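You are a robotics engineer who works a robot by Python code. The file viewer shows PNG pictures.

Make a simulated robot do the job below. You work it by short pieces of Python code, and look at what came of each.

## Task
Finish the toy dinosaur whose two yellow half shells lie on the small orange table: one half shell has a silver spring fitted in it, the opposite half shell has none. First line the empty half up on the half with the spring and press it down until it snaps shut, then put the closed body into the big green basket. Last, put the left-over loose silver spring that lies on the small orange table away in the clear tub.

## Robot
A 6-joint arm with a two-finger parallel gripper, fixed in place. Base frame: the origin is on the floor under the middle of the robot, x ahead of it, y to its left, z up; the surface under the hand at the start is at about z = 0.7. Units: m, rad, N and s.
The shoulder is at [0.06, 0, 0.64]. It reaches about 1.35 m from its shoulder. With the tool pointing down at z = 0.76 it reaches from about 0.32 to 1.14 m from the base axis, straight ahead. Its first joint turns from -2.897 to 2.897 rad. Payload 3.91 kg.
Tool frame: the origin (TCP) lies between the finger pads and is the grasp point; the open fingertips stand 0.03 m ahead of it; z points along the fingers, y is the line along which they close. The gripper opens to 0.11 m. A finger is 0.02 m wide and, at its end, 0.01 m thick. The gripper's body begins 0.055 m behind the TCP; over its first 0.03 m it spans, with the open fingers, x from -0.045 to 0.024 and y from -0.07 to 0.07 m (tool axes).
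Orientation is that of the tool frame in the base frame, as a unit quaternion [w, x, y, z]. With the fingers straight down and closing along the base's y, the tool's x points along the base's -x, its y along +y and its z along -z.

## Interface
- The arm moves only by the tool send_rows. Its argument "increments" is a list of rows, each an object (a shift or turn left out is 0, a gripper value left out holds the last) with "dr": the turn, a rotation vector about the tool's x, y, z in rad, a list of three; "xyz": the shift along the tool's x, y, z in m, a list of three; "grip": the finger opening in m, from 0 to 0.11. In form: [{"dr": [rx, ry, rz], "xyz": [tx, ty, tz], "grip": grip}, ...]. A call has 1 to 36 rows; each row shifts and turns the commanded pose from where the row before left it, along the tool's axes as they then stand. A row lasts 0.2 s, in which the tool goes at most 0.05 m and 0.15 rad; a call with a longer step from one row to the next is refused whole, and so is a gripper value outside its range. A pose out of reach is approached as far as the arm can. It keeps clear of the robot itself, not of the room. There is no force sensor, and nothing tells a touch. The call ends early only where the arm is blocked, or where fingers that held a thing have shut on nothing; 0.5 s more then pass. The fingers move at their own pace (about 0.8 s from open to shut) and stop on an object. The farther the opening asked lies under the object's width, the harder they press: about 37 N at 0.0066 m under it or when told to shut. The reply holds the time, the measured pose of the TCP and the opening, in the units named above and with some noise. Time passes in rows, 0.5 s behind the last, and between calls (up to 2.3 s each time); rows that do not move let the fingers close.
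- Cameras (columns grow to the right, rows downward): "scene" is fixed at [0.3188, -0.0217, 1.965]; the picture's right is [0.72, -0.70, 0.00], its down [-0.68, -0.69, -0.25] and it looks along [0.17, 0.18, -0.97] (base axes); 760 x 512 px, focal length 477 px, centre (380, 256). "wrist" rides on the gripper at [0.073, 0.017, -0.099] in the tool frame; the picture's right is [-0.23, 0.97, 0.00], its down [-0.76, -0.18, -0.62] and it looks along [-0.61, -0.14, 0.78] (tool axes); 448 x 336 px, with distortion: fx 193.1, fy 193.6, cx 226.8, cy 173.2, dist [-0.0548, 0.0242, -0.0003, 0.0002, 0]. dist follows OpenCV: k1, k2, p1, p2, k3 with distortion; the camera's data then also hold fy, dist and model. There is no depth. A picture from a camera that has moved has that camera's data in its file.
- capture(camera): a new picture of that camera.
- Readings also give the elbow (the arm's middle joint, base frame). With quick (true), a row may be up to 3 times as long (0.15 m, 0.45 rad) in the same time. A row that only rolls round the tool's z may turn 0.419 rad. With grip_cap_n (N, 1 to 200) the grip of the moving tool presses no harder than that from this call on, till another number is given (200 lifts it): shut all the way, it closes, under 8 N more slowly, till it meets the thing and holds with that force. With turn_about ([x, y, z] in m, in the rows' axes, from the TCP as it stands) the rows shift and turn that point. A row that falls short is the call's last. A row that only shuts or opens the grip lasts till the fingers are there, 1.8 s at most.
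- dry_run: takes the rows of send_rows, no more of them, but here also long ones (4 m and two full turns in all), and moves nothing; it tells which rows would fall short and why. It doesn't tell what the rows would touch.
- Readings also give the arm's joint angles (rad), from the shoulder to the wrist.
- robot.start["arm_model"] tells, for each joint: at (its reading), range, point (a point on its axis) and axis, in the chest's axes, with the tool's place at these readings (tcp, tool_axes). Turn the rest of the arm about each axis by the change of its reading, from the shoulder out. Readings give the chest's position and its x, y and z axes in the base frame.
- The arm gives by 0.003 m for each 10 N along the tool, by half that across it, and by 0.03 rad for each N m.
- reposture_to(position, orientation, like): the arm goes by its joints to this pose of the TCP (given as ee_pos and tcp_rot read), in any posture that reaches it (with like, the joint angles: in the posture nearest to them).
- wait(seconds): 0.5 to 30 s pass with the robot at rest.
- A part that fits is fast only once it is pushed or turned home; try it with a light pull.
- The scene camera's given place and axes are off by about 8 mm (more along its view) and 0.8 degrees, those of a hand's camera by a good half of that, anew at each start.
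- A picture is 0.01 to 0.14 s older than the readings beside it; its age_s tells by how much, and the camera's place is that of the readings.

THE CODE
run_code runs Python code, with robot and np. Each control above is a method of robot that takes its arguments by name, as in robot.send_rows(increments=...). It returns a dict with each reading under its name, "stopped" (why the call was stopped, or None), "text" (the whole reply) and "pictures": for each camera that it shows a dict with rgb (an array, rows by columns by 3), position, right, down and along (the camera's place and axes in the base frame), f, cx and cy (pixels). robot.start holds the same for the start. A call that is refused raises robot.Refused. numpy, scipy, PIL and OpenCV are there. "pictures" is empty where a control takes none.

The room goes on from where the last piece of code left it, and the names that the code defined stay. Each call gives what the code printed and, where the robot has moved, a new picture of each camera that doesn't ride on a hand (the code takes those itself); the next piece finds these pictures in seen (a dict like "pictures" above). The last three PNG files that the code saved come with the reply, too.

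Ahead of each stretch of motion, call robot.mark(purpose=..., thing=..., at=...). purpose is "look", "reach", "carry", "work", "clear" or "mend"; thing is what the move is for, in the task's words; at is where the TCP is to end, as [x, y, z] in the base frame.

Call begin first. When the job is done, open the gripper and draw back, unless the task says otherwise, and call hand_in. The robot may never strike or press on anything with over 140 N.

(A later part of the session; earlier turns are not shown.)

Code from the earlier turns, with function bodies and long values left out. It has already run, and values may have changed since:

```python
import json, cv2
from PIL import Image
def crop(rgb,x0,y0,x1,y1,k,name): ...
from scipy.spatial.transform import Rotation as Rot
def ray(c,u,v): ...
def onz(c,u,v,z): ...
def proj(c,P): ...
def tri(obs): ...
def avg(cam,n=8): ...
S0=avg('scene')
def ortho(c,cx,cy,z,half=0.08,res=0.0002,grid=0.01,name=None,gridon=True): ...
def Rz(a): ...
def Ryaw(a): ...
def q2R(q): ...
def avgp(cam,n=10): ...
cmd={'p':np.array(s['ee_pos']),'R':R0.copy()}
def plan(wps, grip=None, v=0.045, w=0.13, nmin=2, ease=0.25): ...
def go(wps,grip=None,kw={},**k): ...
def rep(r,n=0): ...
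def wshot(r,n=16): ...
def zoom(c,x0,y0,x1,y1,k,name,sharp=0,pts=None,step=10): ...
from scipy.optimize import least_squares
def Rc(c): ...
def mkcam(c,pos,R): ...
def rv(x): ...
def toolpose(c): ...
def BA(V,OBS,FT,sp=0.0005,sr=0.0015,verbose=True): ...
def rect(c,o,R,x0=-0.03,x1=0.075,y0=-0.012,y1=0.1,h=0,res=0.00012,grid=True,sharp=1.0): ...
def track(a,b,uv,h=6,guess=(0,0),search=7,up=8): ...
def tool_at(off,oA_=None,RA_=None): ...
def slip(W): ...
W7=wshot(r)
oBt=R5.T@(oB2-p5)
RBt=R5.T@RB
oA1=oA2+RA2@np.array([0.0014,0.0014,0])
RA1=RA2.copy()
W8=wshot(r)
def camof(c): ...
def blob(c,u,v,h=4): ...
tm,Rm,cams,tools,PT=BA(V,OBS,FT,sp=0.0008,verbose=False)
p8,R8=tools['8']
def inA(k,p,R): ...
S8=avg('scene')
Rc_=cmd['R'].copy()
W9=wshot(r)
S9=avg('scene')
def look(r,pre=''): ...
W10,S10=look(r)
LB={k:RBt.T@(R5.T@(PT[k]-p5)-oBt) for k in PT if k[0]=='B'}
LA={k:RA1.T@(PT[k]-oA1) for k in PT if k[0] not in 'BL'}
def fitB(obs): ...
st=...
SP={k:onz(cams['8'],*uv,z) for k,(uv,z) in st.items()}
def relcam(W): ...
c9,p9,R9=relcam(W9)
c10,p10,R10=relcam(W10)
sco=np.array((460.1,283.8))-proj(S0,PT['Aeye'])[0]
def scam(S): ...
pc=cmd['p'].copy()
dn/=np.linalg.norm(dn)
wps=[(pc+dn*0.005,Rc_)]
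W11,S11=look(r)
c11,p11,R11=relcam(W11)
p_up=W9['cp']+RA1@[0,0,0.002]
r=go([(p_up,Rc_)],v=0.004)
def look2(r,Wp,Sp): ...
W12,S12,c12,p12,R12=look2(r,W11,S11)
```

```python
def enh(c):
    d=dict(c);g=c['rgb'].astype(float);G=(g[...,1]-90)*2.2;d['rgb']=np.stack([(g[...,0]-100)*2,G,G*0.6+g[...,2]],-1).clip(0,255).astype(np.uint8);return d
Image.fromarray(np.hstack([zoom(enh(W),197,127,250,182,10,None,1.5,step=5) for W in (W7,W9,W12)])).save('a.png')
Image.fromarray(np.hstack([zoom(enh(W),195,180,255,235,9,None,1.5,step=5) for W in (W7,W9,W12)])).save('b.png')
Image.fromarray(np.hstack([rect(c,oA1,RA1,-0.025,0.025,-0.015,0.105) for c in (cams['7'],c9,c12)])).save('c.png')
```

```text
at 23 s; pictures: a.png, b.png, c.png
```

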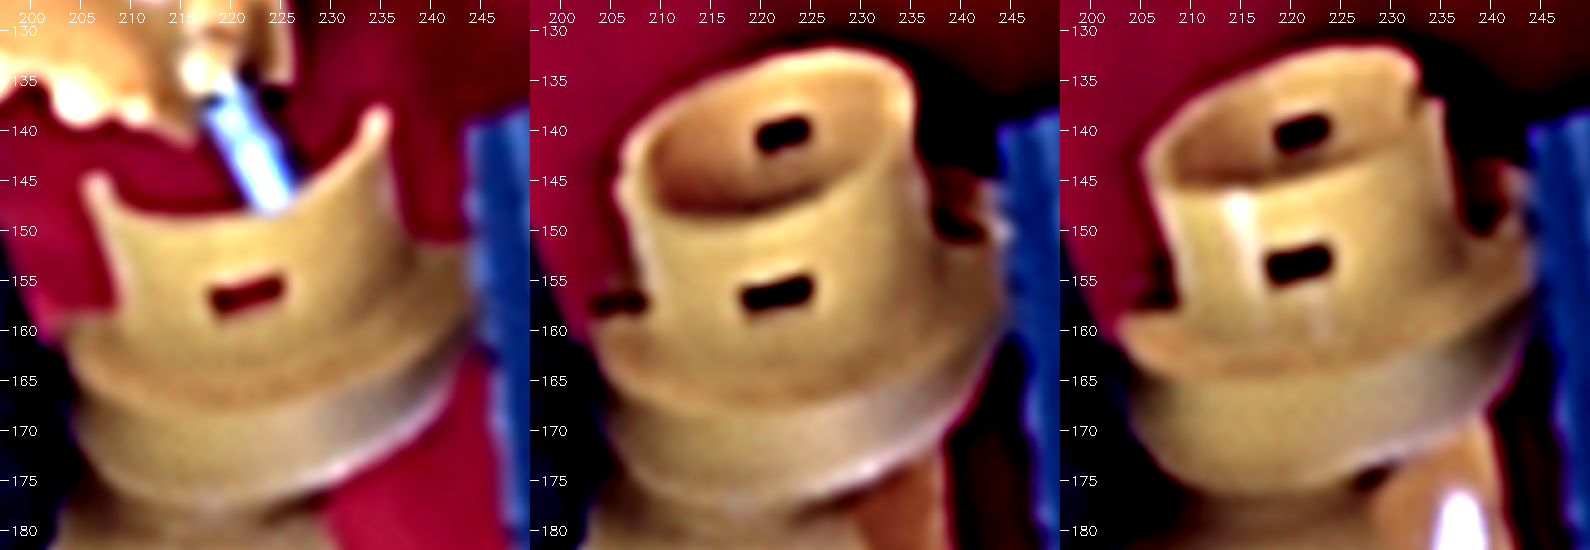

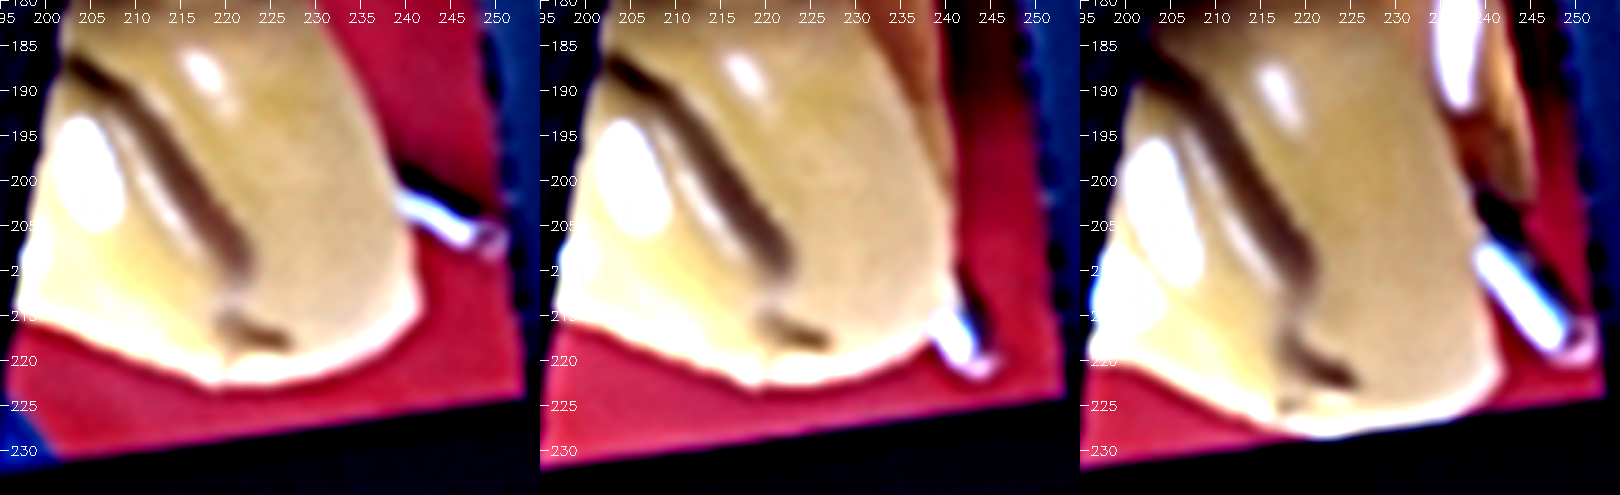

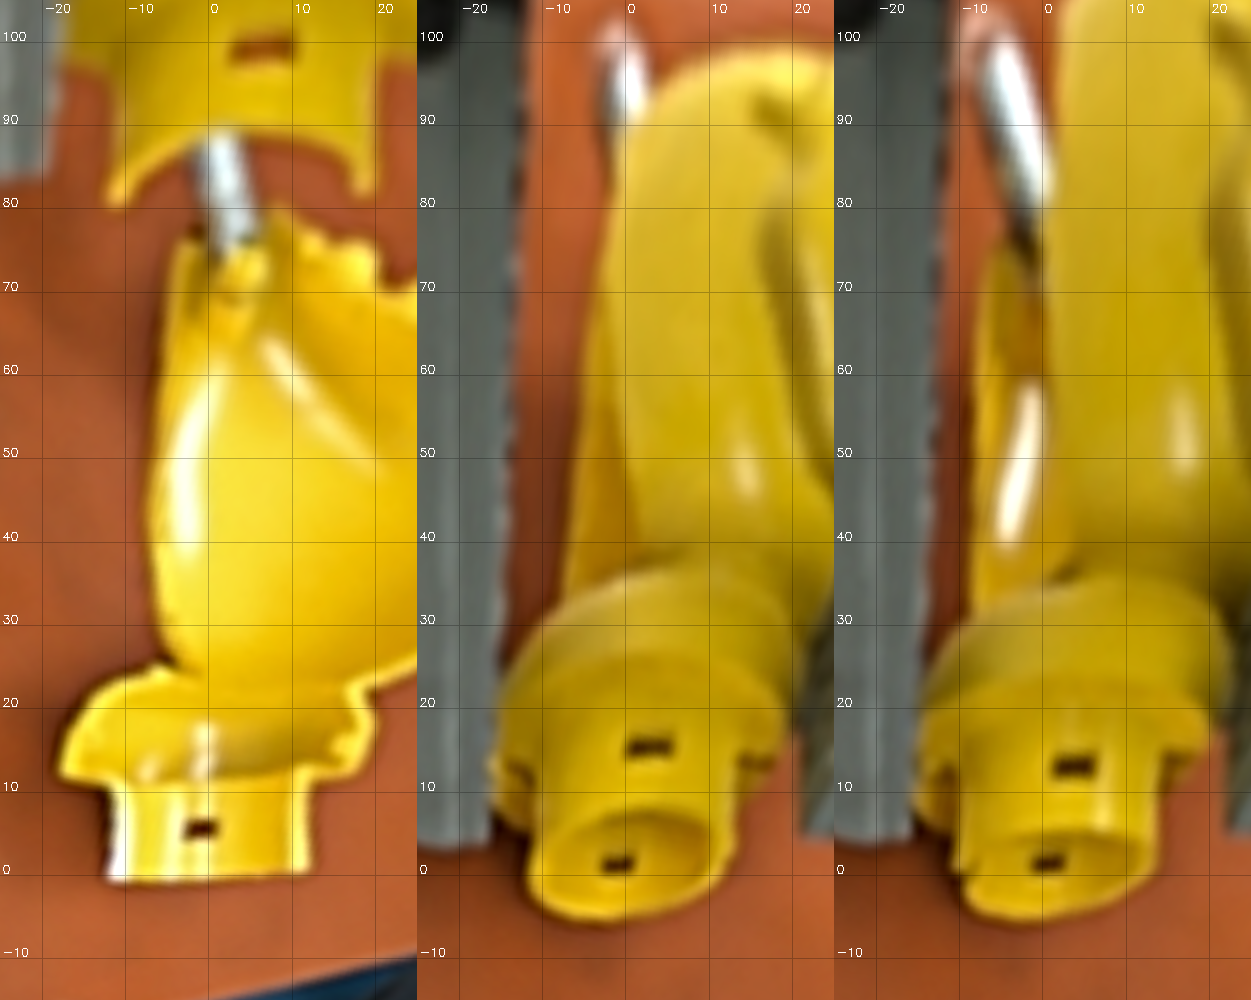

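```python
LB['tapex']=np.array([0,0,0.0118]);LB['capex']=np.array([0,0.0125,0.0177])
xb=fitB({'Beye':(-1.0,-3.05),'Btube2':(-1.8,-2.3),'Btube':(-0.4,-1.0),'Bdent':(-1.7,4.5),'Bcollar2':(-0.3,0),'Bc3':(-0.3,7.2),'tapex':(-1.1,-3.5),'capex':(-1,-3.8)})
print('A eye',blob(W12,221,139.8,3))
LA['c']=RA1.T@(onz(cams['7'],225.8,135.5,0)-oA1)
o,d=ray(cams['7'],225.8,135.5);t=(-0.007-(o-oA1)@RA1[:,2])/(d@RA1[:,2]);LA['c']=RA1.T@(o+d*t-oA1);print(LA['c'])
LA['tip']=np.array([0.0565,0.080,0])
zoom(S12,458,272,502,318,20,'a.png',step=5)
zoom(S0,458,272,502,318,20,'b.png',step=5,pts=[(proj(scam(S0),[oA1+RA1@LA[k] for k in('tip','loop','post')]),(0,0,255))])
def fitA(wobs,sobs,c,tiltsd=0.002):
    piv=oA1+RA1@[0.01,0.045,-0.024]
    def T(x,L): return piv+np.r_[x[:2],0]+rv(x[2:])@(oA1+RA1@L-piv)
    def res(x):
        o=[(proj(c,T(x,LA[k]))[0]-uv)/0.4 for k,uv in wobs.items()]
        o+=[(proj(S0,T(x,LA[k]))[0]-proj(S0,T(x*0,LA[k]))[0]-d)/0.4 for k,d in sobs.items()]
        return np.concatenate(o+[x[2:4]/tiltsd])
    so=least_squares(res,np.zeros(5),x_scale=[.001]*2+[.02]*3);print(so.x[:2]*1e3,np.degrees(so.x[2:]),so.fun[:-2]*.4)
    return T(so.x,np.zeros(3)),rv(so.x[2:])@RA1
for sd in(0.002,0.1):
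    oA3,RA3=fitA({'Aeye':(221.1,140.2),'loop':(249.6,218.2),'c':(245,202.8),'tubefar':(232.3,135.0)},{'loop':(0.6,-2.1),'tip':(2.0,-0.8)},c12,sd)
    print(RA1.T@(oA3-oA1)*1e3,np.degrees(Rot.from_matrix(RA1.T@RA3).as_rotvec()))
```

```text
[ 0.2061 -1.7347  1.8338] [ 8.7402 -0.8917 -0.3481] [-0.0165  0.0096  1.1201  0.9443 -0.1365 -0.5665 -0.0336 -0.2907 -0.7374
  0.0019 -0.021   0.0178  0.1009 -0.532  -0.2747  0.4325]
A eye (np.float64(221.07297933560028), np.float64(140.42898247449648))
[-0.0022  0.0795 -0.007 ]
[ 2.0083 -1.15  ] [-0.0926 -0.0683  4.7932] [ 0.1386  0.4284 -0.3572 -0.8272  0.4476 -1.0382 -0.0513  0.4178  0.0794
  0.191   0.2952 -0.0934]
[ 2.4217  0.6509 -0.8263] [1.4662 0.1707 4.5617]
[ 2.2959 -1.5187] [-0.9978 -1.1049  5.0988] [ 0.2263  0.1328 -0.4883  0.115   0.3921 -0.3294 -0.1845 -0.1272  0.1548
  0.04    0.2562 -0.1045]
[ 2.4969  0.6197 -1.7749] [2.7588 0.7275 4.4804]
at 23 s; pictures: a.png, b.png
```

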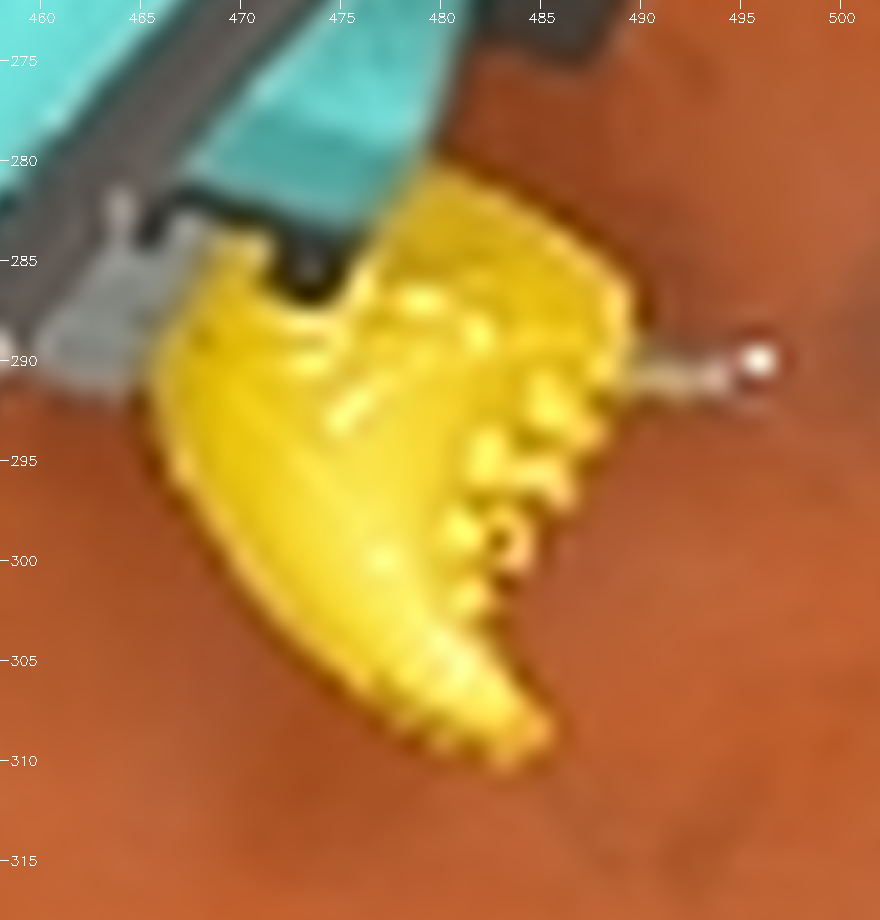

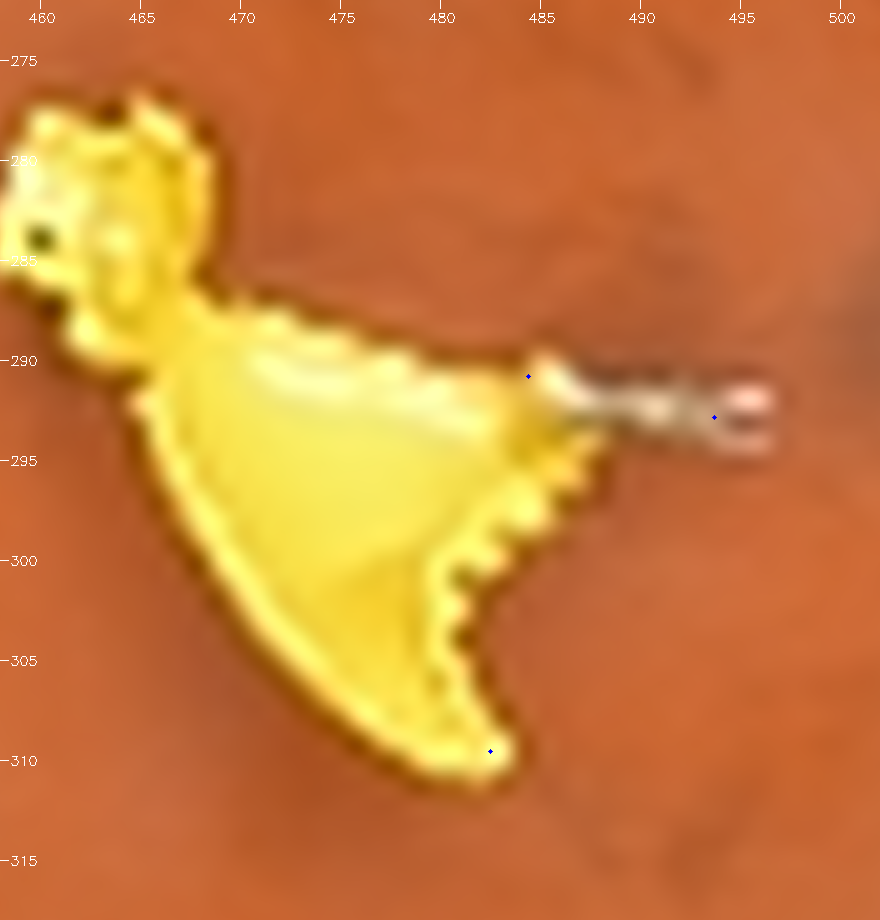

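```python
oA3,RA3=fitA({'Aeye':(221.1,140.2),'loop':(249.6,218.2),'c':(245,202.8),'tubefar':(232.3,135.0)},{'loop':(0.6,-2.1),'tip':(2.0,-0.8)},c12,0.006)
piv=np.array([0,0.014,0.002]);RBt2=RBt@rv(xb[3:]);oBt2=oBt+RBt@(piv+xb[:3]-rv(xb[3:])@piv)
def tool2(off):
    R=RA3@RBt2.T;return oA3+RA3@np.array(off)-R@oBt2,R
print('now',RA3.T@(p12+R12@oBt2-oA3)*1e3,np.degrees(Rot.from_matrix(RA3.T@R12@RBt2).as_rotvec()))
# mean offset between commanded and seen pose in free air
for W,p,R in((W8,p8,R8),(W9,p9,R9),(W12,p12,R12)):print((p-W['cp'])*1e3,Rot.from_matrix(R@W['cR'].T).as_rotvec())
offp=np.mean([p8-W8['cp'],p9-W9['cp'],p12-W12['cp']],0);offR=Rot.from_matrix([R8@W8['cR'].T,R9@W9['cR'].T,R12@W12['cR'].T]).mean().as_matrix()
def tocmd(p,R): return p-offp,offR.T@R
wp=tocmd(*tool2([0.0003,0,0.0045]))
robot.mark(purpose='mend',thing='empty half shell, lined up again on the half with the spring',at=wp[0].tolist())
r=go([wp],v=0.004,w=0.06)
W13=wshot(r);S13=avg('scene')
def relcam2(W):
    # warp W8 through the table plane so that turned views still match
    p0,R0_=toolpose(W);p0=p0+[0.0018,0,0.0003];c0=mkcam(W,p0+R0_@tm,R0_@Rm);obs={}
    for k,P in SP.items():
        a=rect(cams['8'],P,np.eye(3),-.009,.009,-.009,.009,res=0.0001,grid=False,sharp=0).astype(np.float32);b=rect(c0,P,np.eye(3),-.014,.014,-.014,.014,res=0.0001,grid=False,sharp=0).astype(np.float32)
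        _,q,_,l=cv2.minMaxLoc(cv2.matchTemplate(b,a,cv2.TM_CCOEFF_NORMED))
        uv=proj(c0,P+[(l[0]-50)*1e-4,-(l[1]-50)*1e-4,0])[0]
        if q>0.95 and 10<uv[0]<438 and 10<uv[1]<326: obs[k]=uv
    def cam(x):
        R=rv(x[3:])@R0_;p=p0+x[:3];return mkcam(W,p+R@tm,R@Rm),p,R
    def res(x): return np.concatenate([(proj(cam(x)[0],SP[k])[0]-o)/0.4 for k,o in obs.items()]+[x[:3]/0.0012,x[3:]/0.0015])
    so=least_squares(res,np.zeros(6),x_scale=0.001,loss='soft_l1');print('cam',list(obs),so.x,so.fun[:-6]*.4);return cam(so.x)
c13,p13,R13=relcam2(W13)
print('B in A',RA3.T@(p13+R13@oBt2-oA3)*1e3,np.degrees(Rot.from_matrix(RA3.T@R13@RBt2).as_rotvec()))
ka=('Aeye','loop','c','tubefar','tubenear','collarfar');PA=proj(c13,[oA3+RA3@LA[k] for k in ka]);print(PA,blob(W13,*PA[0],3),blob(W13,221,153.5))
zoom(W13,160,110,275,235,9,'a.png',1.5,pts=[(PA,(0,0,255))])
Image.fromarray(np.hstack([zoom(S,458,272,502,318,11,None) for S in (S9,S12,S13)])).save('b.png')
```

```text
[ 2.0931 -1.3395] [-0.5019 -0.3815  4.907 ] [ 0.1645  0.3213 -0.406  -0.4654  0.417  -0.7639 -0.0926  0.1959  0.1163
  0.1402  0.2947 -0.1077]
now [-1.2861 -1.9119  5.5118] [ 6.9045 -1.5923 -5.0698]
[ 1.5973 -0.539  -0.5358] [ 0.0033  0.0028 -0.0043]
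[ 1.3503 -0.4127 -0.2592] [ 0.0039  0.0037 -0.0044]
[ 0.3645 -0.2082 -0.5565] [-0.0042 -0.0013 -0.0033]
4 rows; stopped None t 24.4 pos [0.6534, 0.006, 0.7519] err mm [ 0.6139 -0.1157 -0.2634] rot err [-0.002   0.001   0.0035] open 0.0351 q [-0.023, 0.202, 0.0, 1.948, -0.035, 1.279, 1.08]
cam ['chip', 'corner', 'white', 'phone', 'c2'] [-0.0009 -0.0013 -0.0009 -0.0002 -0.0004  0.0001] [ 0.0495 -0.2856  0.0699 -0.0089 -0.2014  0.0243  0.4705  0.1967 -0.1898
 -0.0229]
B in A [ 0.8949 -0.148   4.5228] [ 0.1327 -0.0208  0.2516]
[[222.4254 141.0594]
 [243.1468 227.3342]
 [240.5046 210.0161]
 [234.7033 134.7385]
 [206.9559 141.4278]
 [245.4753 148.5866]] (np.float64(223.40630925702467), np.float64(141.54740561972073)) (np.float64(220.9111111111111), np.float64(153.51555555555555))
at 24 s; pictures: scene, a.png, b.png
```

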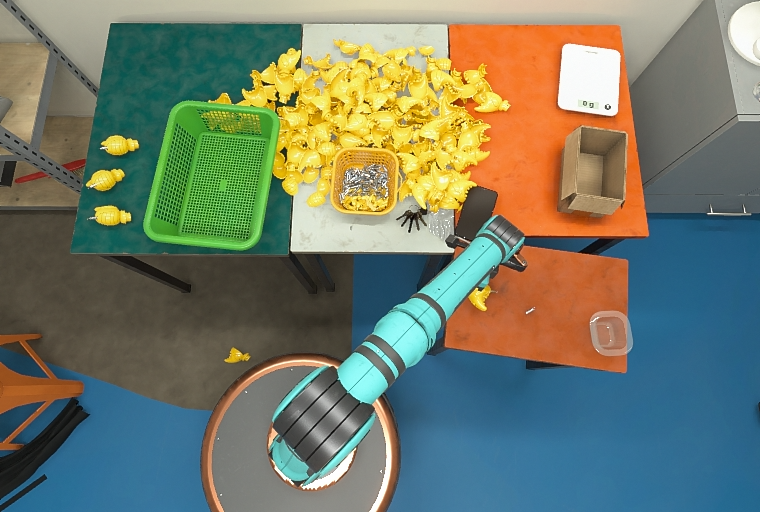

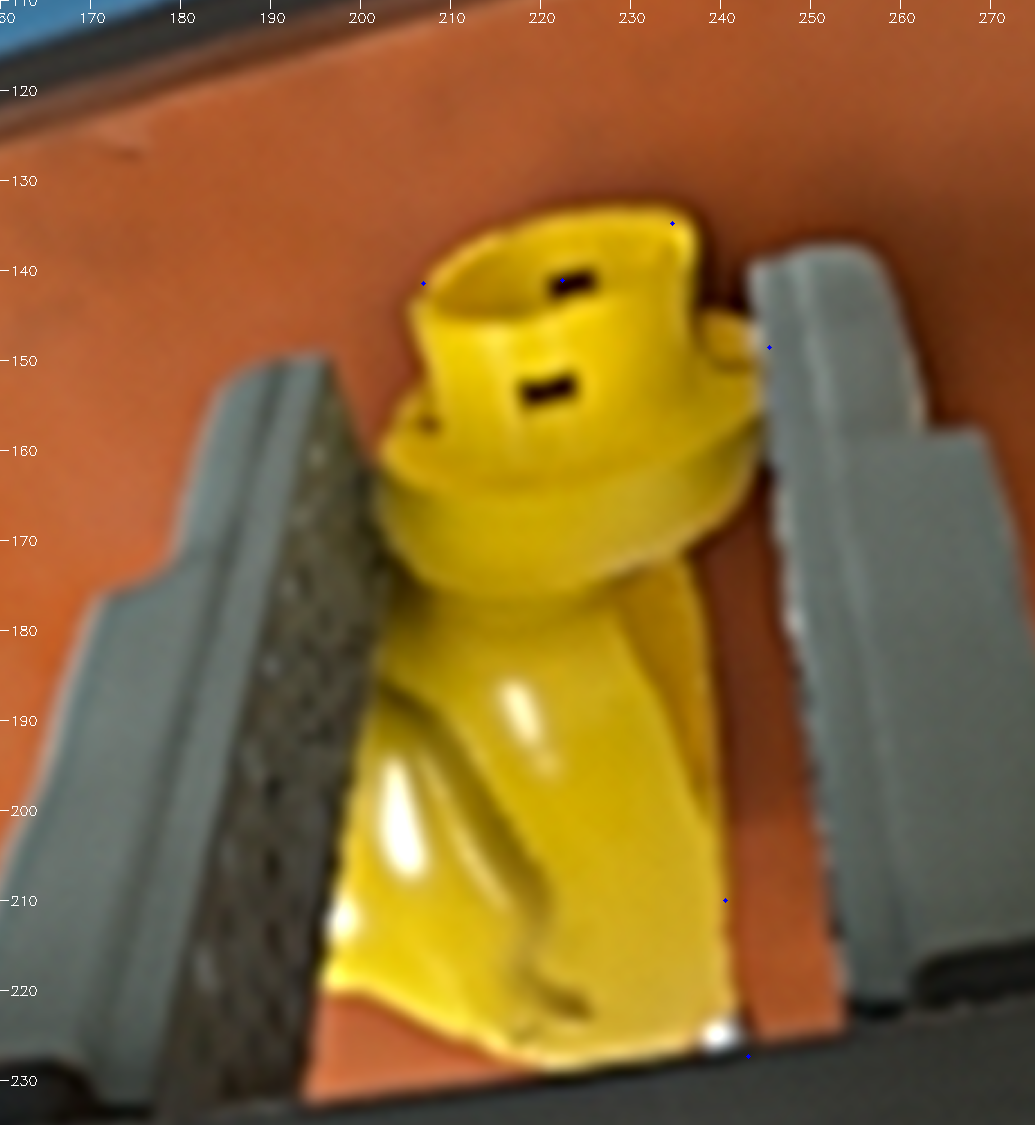

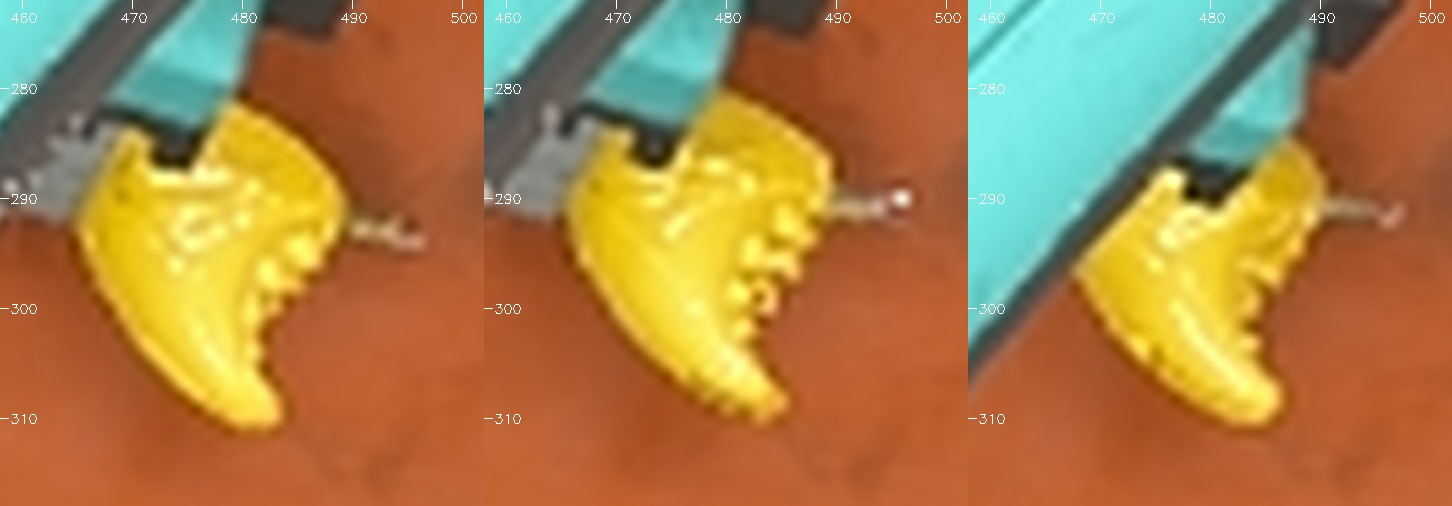

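```python
def nudge(d,rotdeg=(0,0,0),piv=(0,0.01,0)):
    c=oA3+RA3@np.array(piv);Q=RA3@rv(np.radians(rotdeg))@RA3.T
    return c+Q@(cmd['p']-c)+RA3@np.array(d),Q@cmd['R']
wp=nudge([-0.0014,0.0003,-0.0028],(0,0,-0.6))
robot.mark(purpose='carry',thing='empty half shell, set on the half with the spring',at=wp[0].tolist())
r=go([wp],v=0.004,w=0.06)
def look3(r,Wp,Sp):
    W=wshot(r);S=avg('scene');c,p,R=relcam2(W)
    print('B in A',RA3.T@(p+R@oBt2-oA3)*1e3,np.degrees(Rot.from_matrix(RA3.T@R@RBt2).as_rotvec()))
    PA=proj(c,[oA3+RA3@LA[k] for k in ka]);print(PA[0],blob(W,*PA[0],3),blob(W,221,153.5))
    Image.fromarray(np.hstack([zoom(Wp,187,120,257,235,9,None,1.5),zoom(W,187,120,257,235,9,None,1.5,pts=[(PA,(0,0,255))])])).save('a.png')
    Image.fromarray(np.hstack([zoom(S_,458,272,502,318,11,None) for S_ in (S9,Sp,S)])).save('b.png');return W,S,c,p,R
W14,S14,c14,p14,R14=look3(r,W13,S13)
```

```text
2 rows; stopped None t 25.1 pos [0.6534, 0.006, 0.7494] err mm [-0.0215 -0.0128  0.2861] rot err [0.0006 0.0061 0.0017] open 0.0351 q [-0.023, 0.206, 0.0, 1.946, -0.035, 1.279, 1.089]
cam ['chip', 'corner', 'white', 'phone', 'c2'] [-0.0003 -0.0002  0.0005  0.0002 -0.0007 -0.0001] [-0.237  -0.3843  0.2357 -0.0346 -0.2035  0.1368  0.2604  0.1524 -0.0134
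 -0.025 ]
B in A [0.0804 0.1255 3.3707] [-0.0679 -0.1632 -0.2264]
[221.4437 141.4798] (np.float64(222.94679424125903), np.float64(142.09988375212376)) (np.float64(220.90660440293527), np.float64(153.51278630197908))
at 25 s; pictures: scene, a.png, b.png
```

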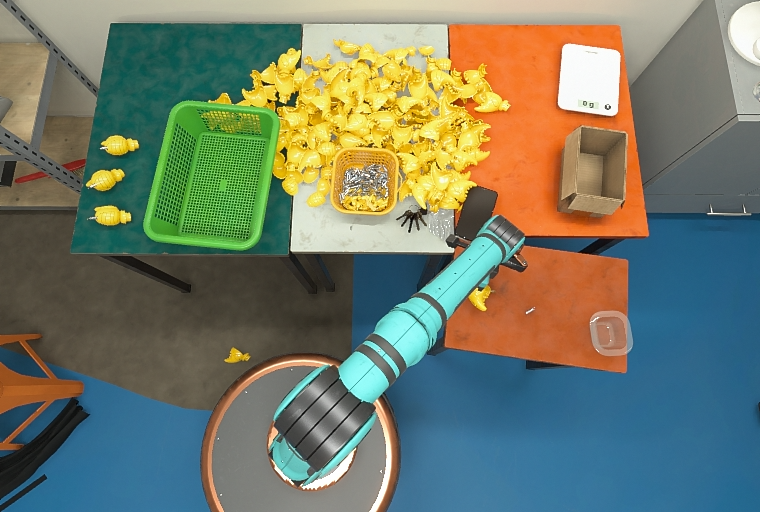

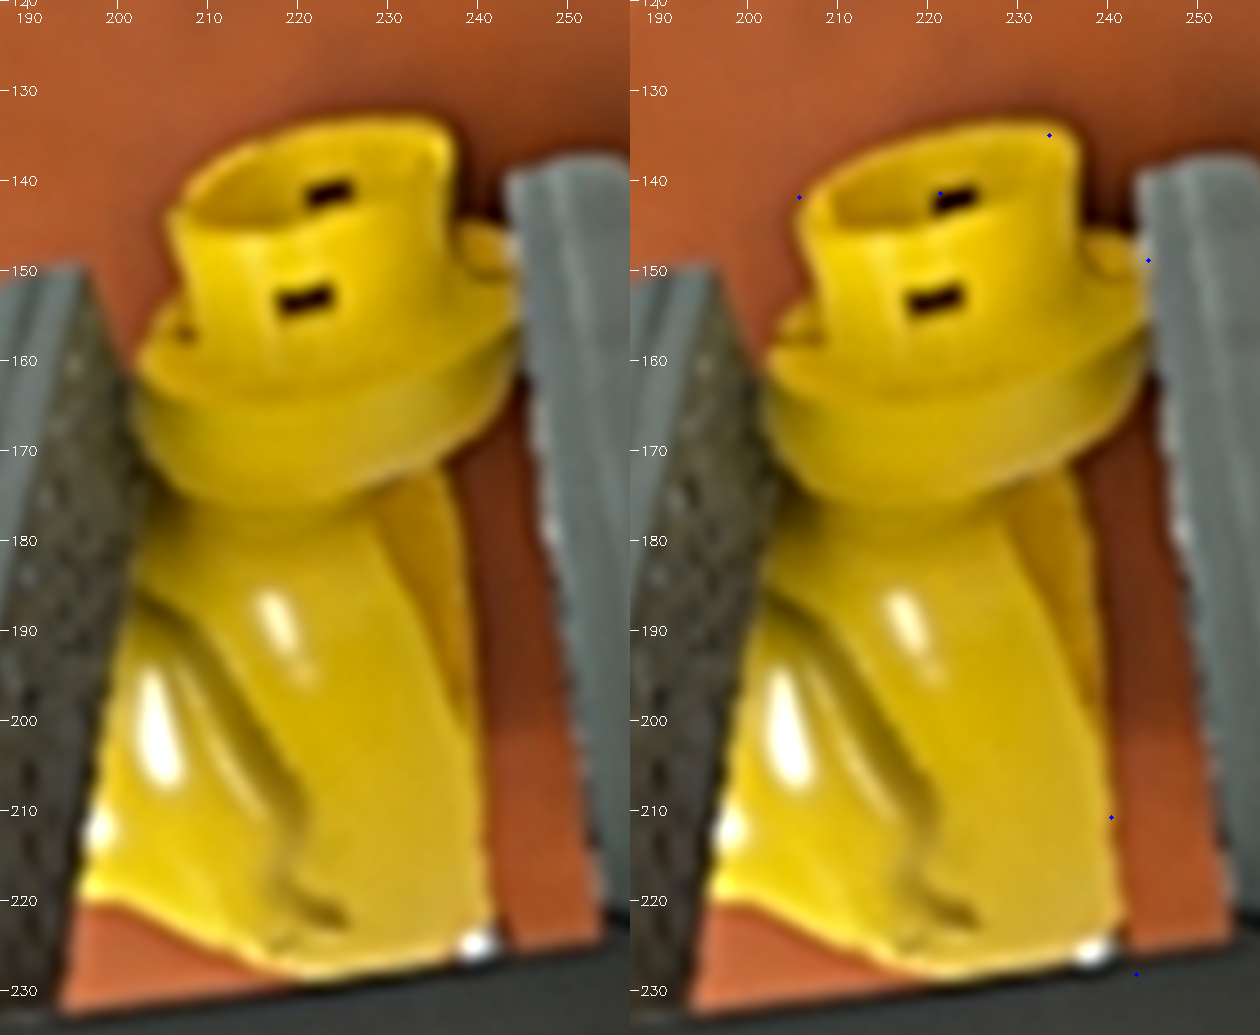

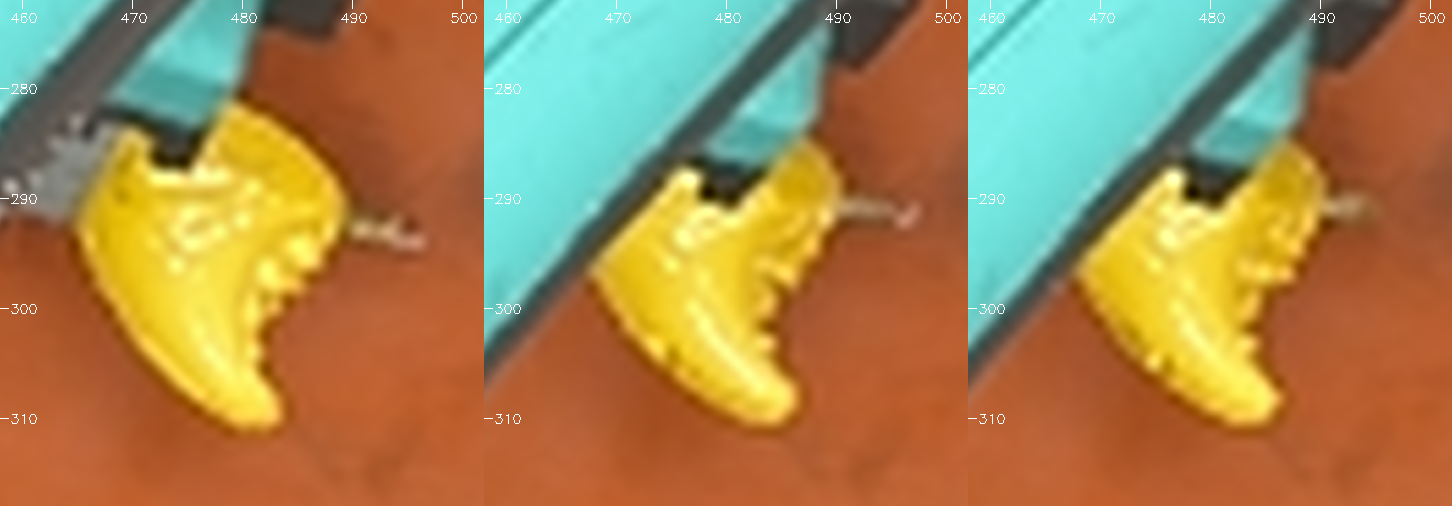

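```python
def yel(im):
    g=im.astype(float);return np.clip((g[...,1]/np.maximum(g[...,0],1)-0.52)/(0.85-0.52),0,1)
ims=[rect(scam(S),o,R,-0.02,0.07,0.015,0.105,res=0.00018,sharp=0) for S,o,R in ((S0,oA1,RA1),(S8,oA1,RA1),(S9,oA1,RA1),(S12,oA3,RA3),(S13,oA3,RA3),(S14,oA3,RA3))]
Image.fromarray(np.vstack([np.hstack(ims[:3]),np.hstack(ims[3:])])).save('a.png')
def edges(S,o,R):
    im=rect(scam(S),o,R,0.0,0.075,0.03,0.095,res=0.0001,sharp=0,grid=False)[...,1]>160;out=[]
    for y in(45,55,65,72,76):
        xs=np.where(im[int((95-y)*10)])[0];out.append(xs.max()/10)
    row=im[int((95-77)*10)];xs=np.where(row[400:])[0];out.append(40+xs.min()/10)
    ys=np.where(im[:,450:].any(1))[0];out.append(95-ys.min()/10);return np.array(out)
for n,(S,o,R) in zip((0,8,9,10,11,12,13,14),((S0,oA1,RA1),(S8,oA1,RA1),(S9,oA1,RA1),(S10,oA1,RA1),(S11,oA1,RA1),(S12,oA3,RA3),(S13,oA3,RA3),(S14,oA3,RA3))):print(n,edges(S,o,R))
Image.fromarray(np.hstack([zoom(enh(W),197,127,250,182,10,None,1.5,step=5) for W in (W12,W13,W14)])).save('b.png')
```

```text
0 [49.4 55.7 60.1 62.1 61.5 49.9 82.9]
8 [49.3 55.5 60.2 62.1 61.4 42.3 83.3]
9 [48.8 55.8 59.8 61.7 61.1 49.1 82.2]
10 [49.9 55.5 59.  60.  59.9 48.6 80.4]
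11 [51.7 56.9 59.  59.4 59.7 49.1 80.4]
12 [49.1 55.1 57.9 58.7 60.1 51.7 80.8]
13 [48.2 51.2 59.5 61.7 62.  47.2 83.5]
14 [44.6 54.4 59.5 62.2 62.6 48.  83.2]
at 25 s; pictures: a.png, b.png
```

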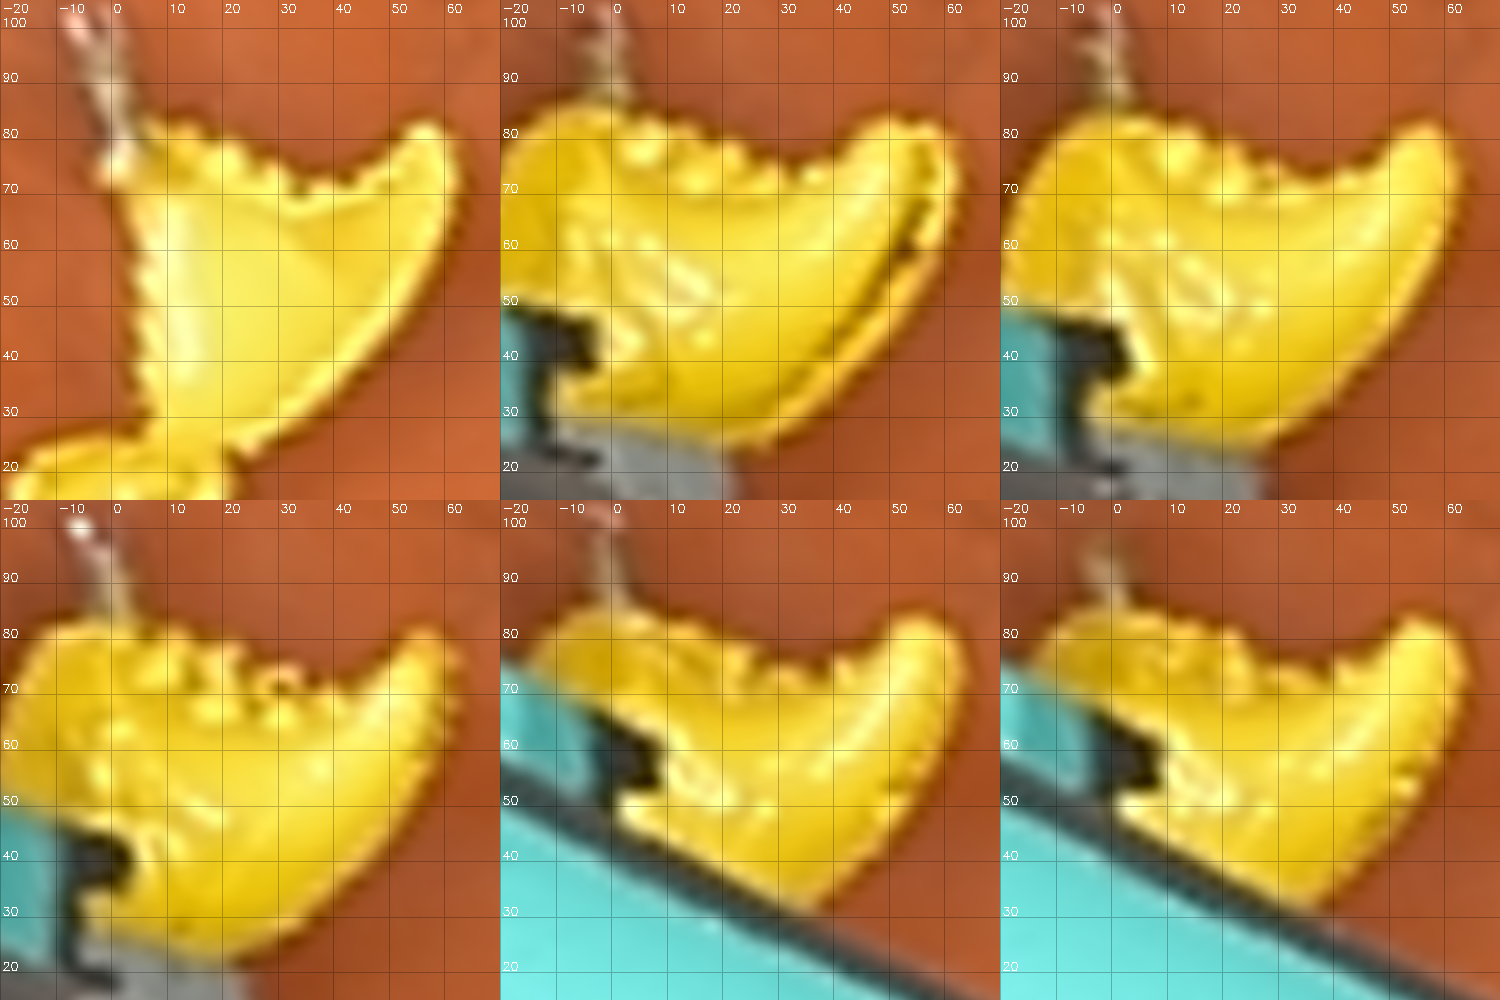

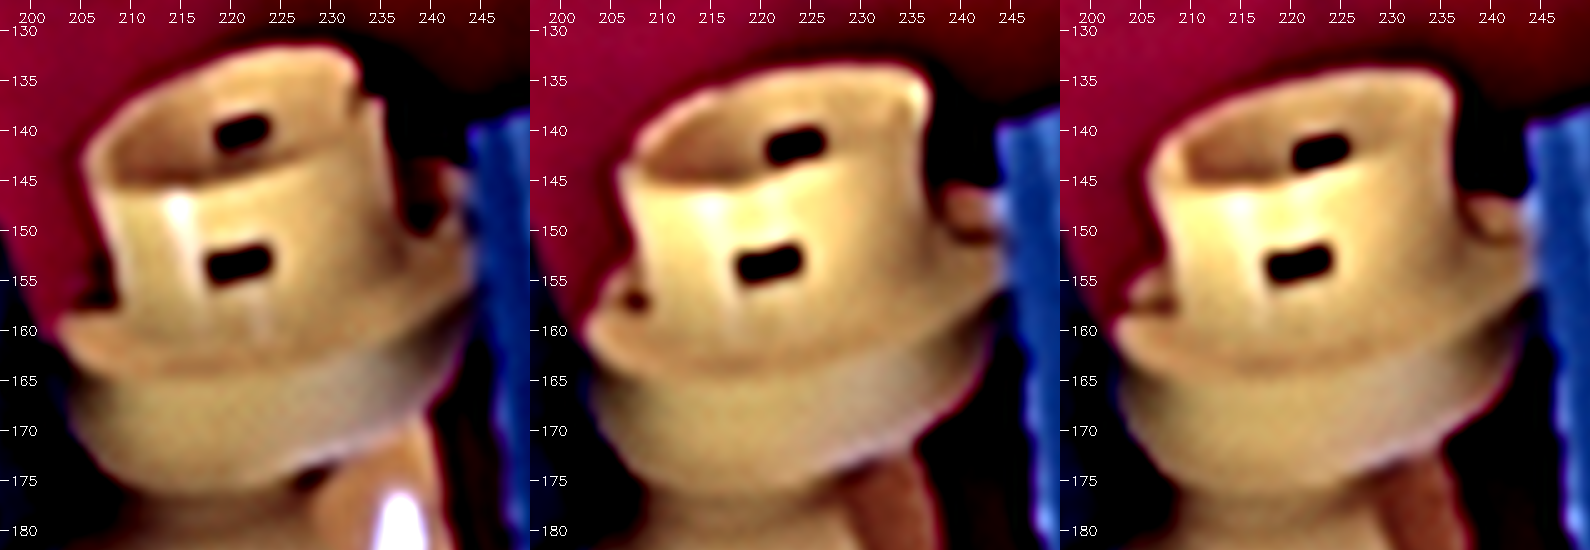

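```python
robot.mark(purpose='clear',thing='empty half shell, let go on the half with the spring',at=cmd['p'].tolist())
r=robot.send_rows(increments=[{'grip':0.044}]);rep(r,1)
W15,S15,c15,p15,R15=look3(r,W14,S14)
print(edges(S15,oA3,RA3))
```

```text
1 rows; stopped None t 25.8 pos [0.6529, 0.0072, 0.7482] err mm [-0.5215  1.1872 -0.9139] rot err [-0.0011 -0.0004 -0.0015] open 0.0443 q [-0.023, 0.204, 0.0, 1.95, -0.035, 1.271, 1.093]
cam ['chip', 'corner', 'white', 'phone', 'c2'] [-0.0011  0.0005 -0.      0.0003 -0.0006 -0.0009] [-0.0632 -0.4787  0.0468 -0.2137 -0.2112  0.1696  0.1491  0.1356  0.0278
 -0.0052]
B in A [-0.3239 -0.0393  2.307 ] [ 0.178   0.1406 -0.3185]
[220.8725 142.1738] (np.float64(222.48426940107203), np.float64(144.11749397964732)) (np.float64(224.38548057259715), np.float64(156.73721881390594))
[47.5 54.2 59.1 61.3 62.1 50.5 82.6]
at 26 s; pictures: scene, a.png, b.png
```

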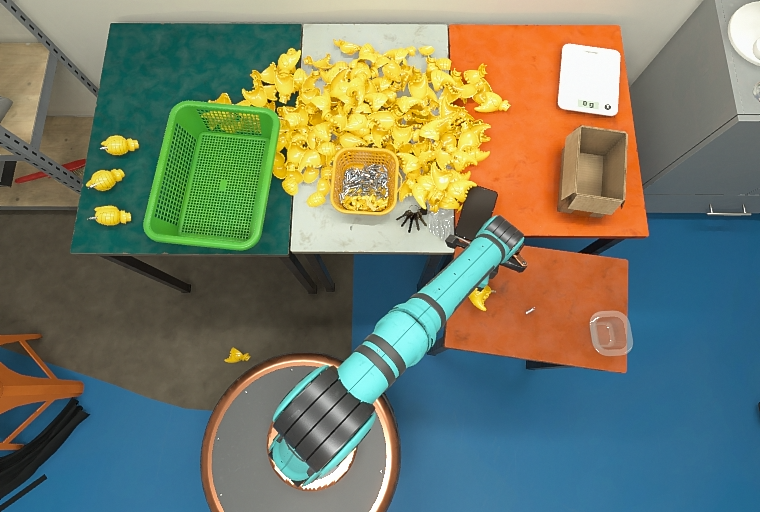

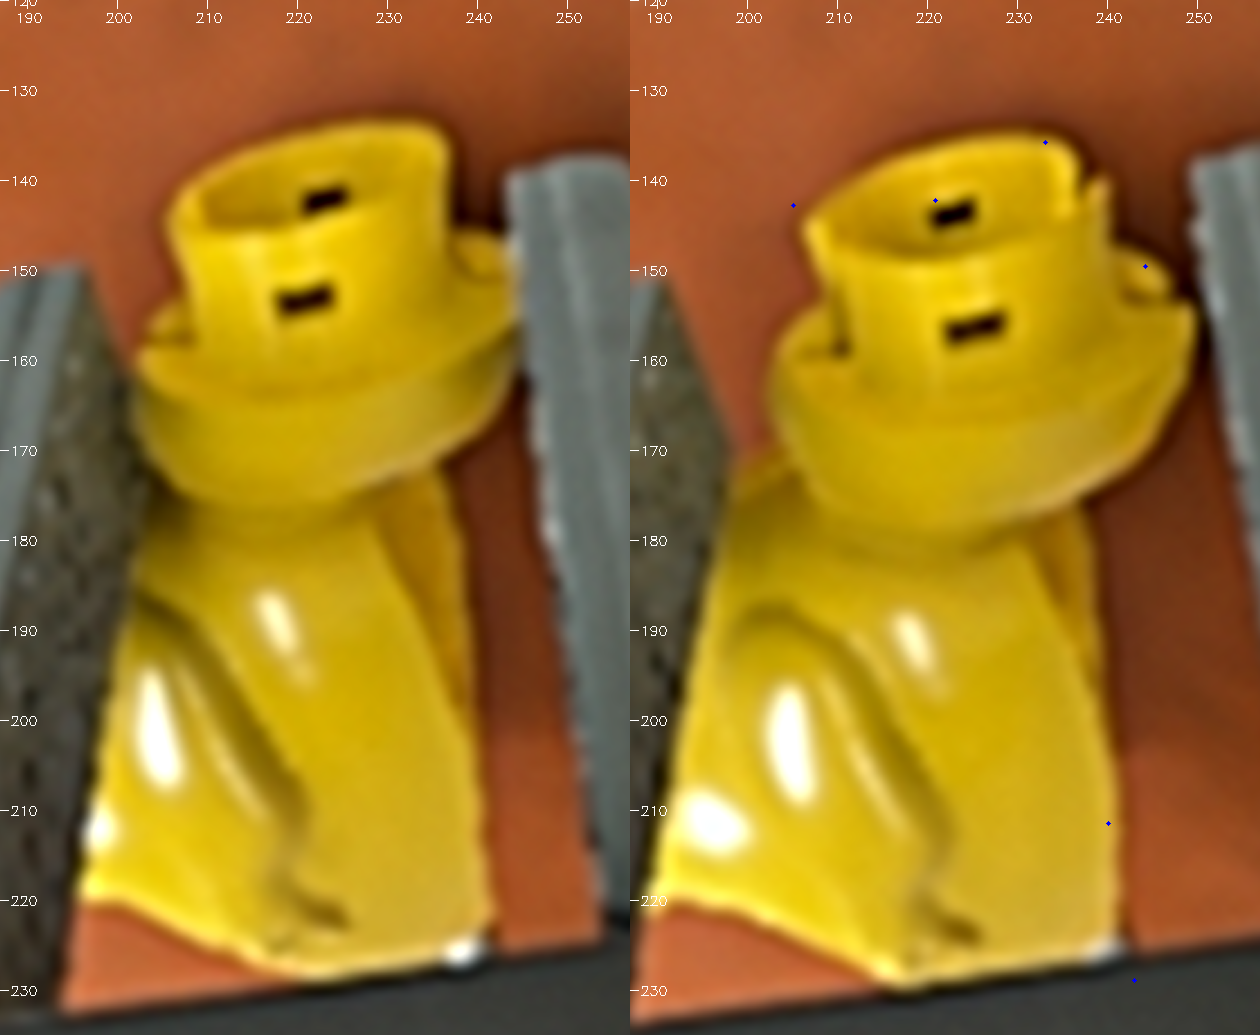

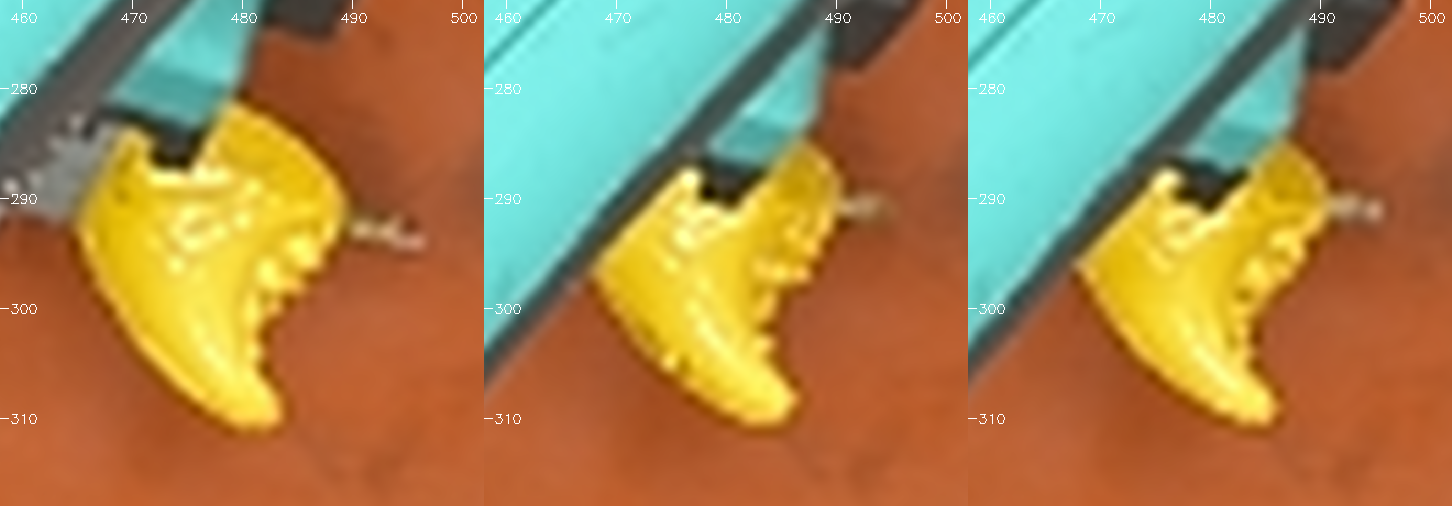

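```python
W15b=wshot(r);S15b=avg('scene')
for W in(W15,W15b):print(blob(W,222.5,143.7,3),blob(W,225,156.5,4))
Image.fromarray(np.hstack([zoom(enh(W),195,127,260,182,10,None,1.5,step=5) for W in (W15,W15b)])).save('a.png')
Image.fromarray(np.hstack([rect(c,oA3,RA3,-0.03,0.03,-0.015,0.105) for c in (c14,mkcam(W15b,c15['position'],Rc(c15)))])).save('b.png')
Image.fromarray(np.hstack([rect(scam(S),o,R,-0.02,0.07,0.015,0.105,res=0.00018,sharp=0) for S,o,R in ((S9,oA1,RA1),(S14,oA3,RA3),(S15b,oA3,RA3))])).save('c.png')
```

```text
(np.float64(222.83197430195207), np.float64(143.9893748455646)) (np.float64(225.42810609585854), np.float64(156.56770590972545))
(np.float64(222.83274588382986), np.float64(143.99174351793732)) (np.float64(225.42950648748837), np.float64(156.56895852641333))
at 26 s; pictures: a.png, b.png, c.png
```

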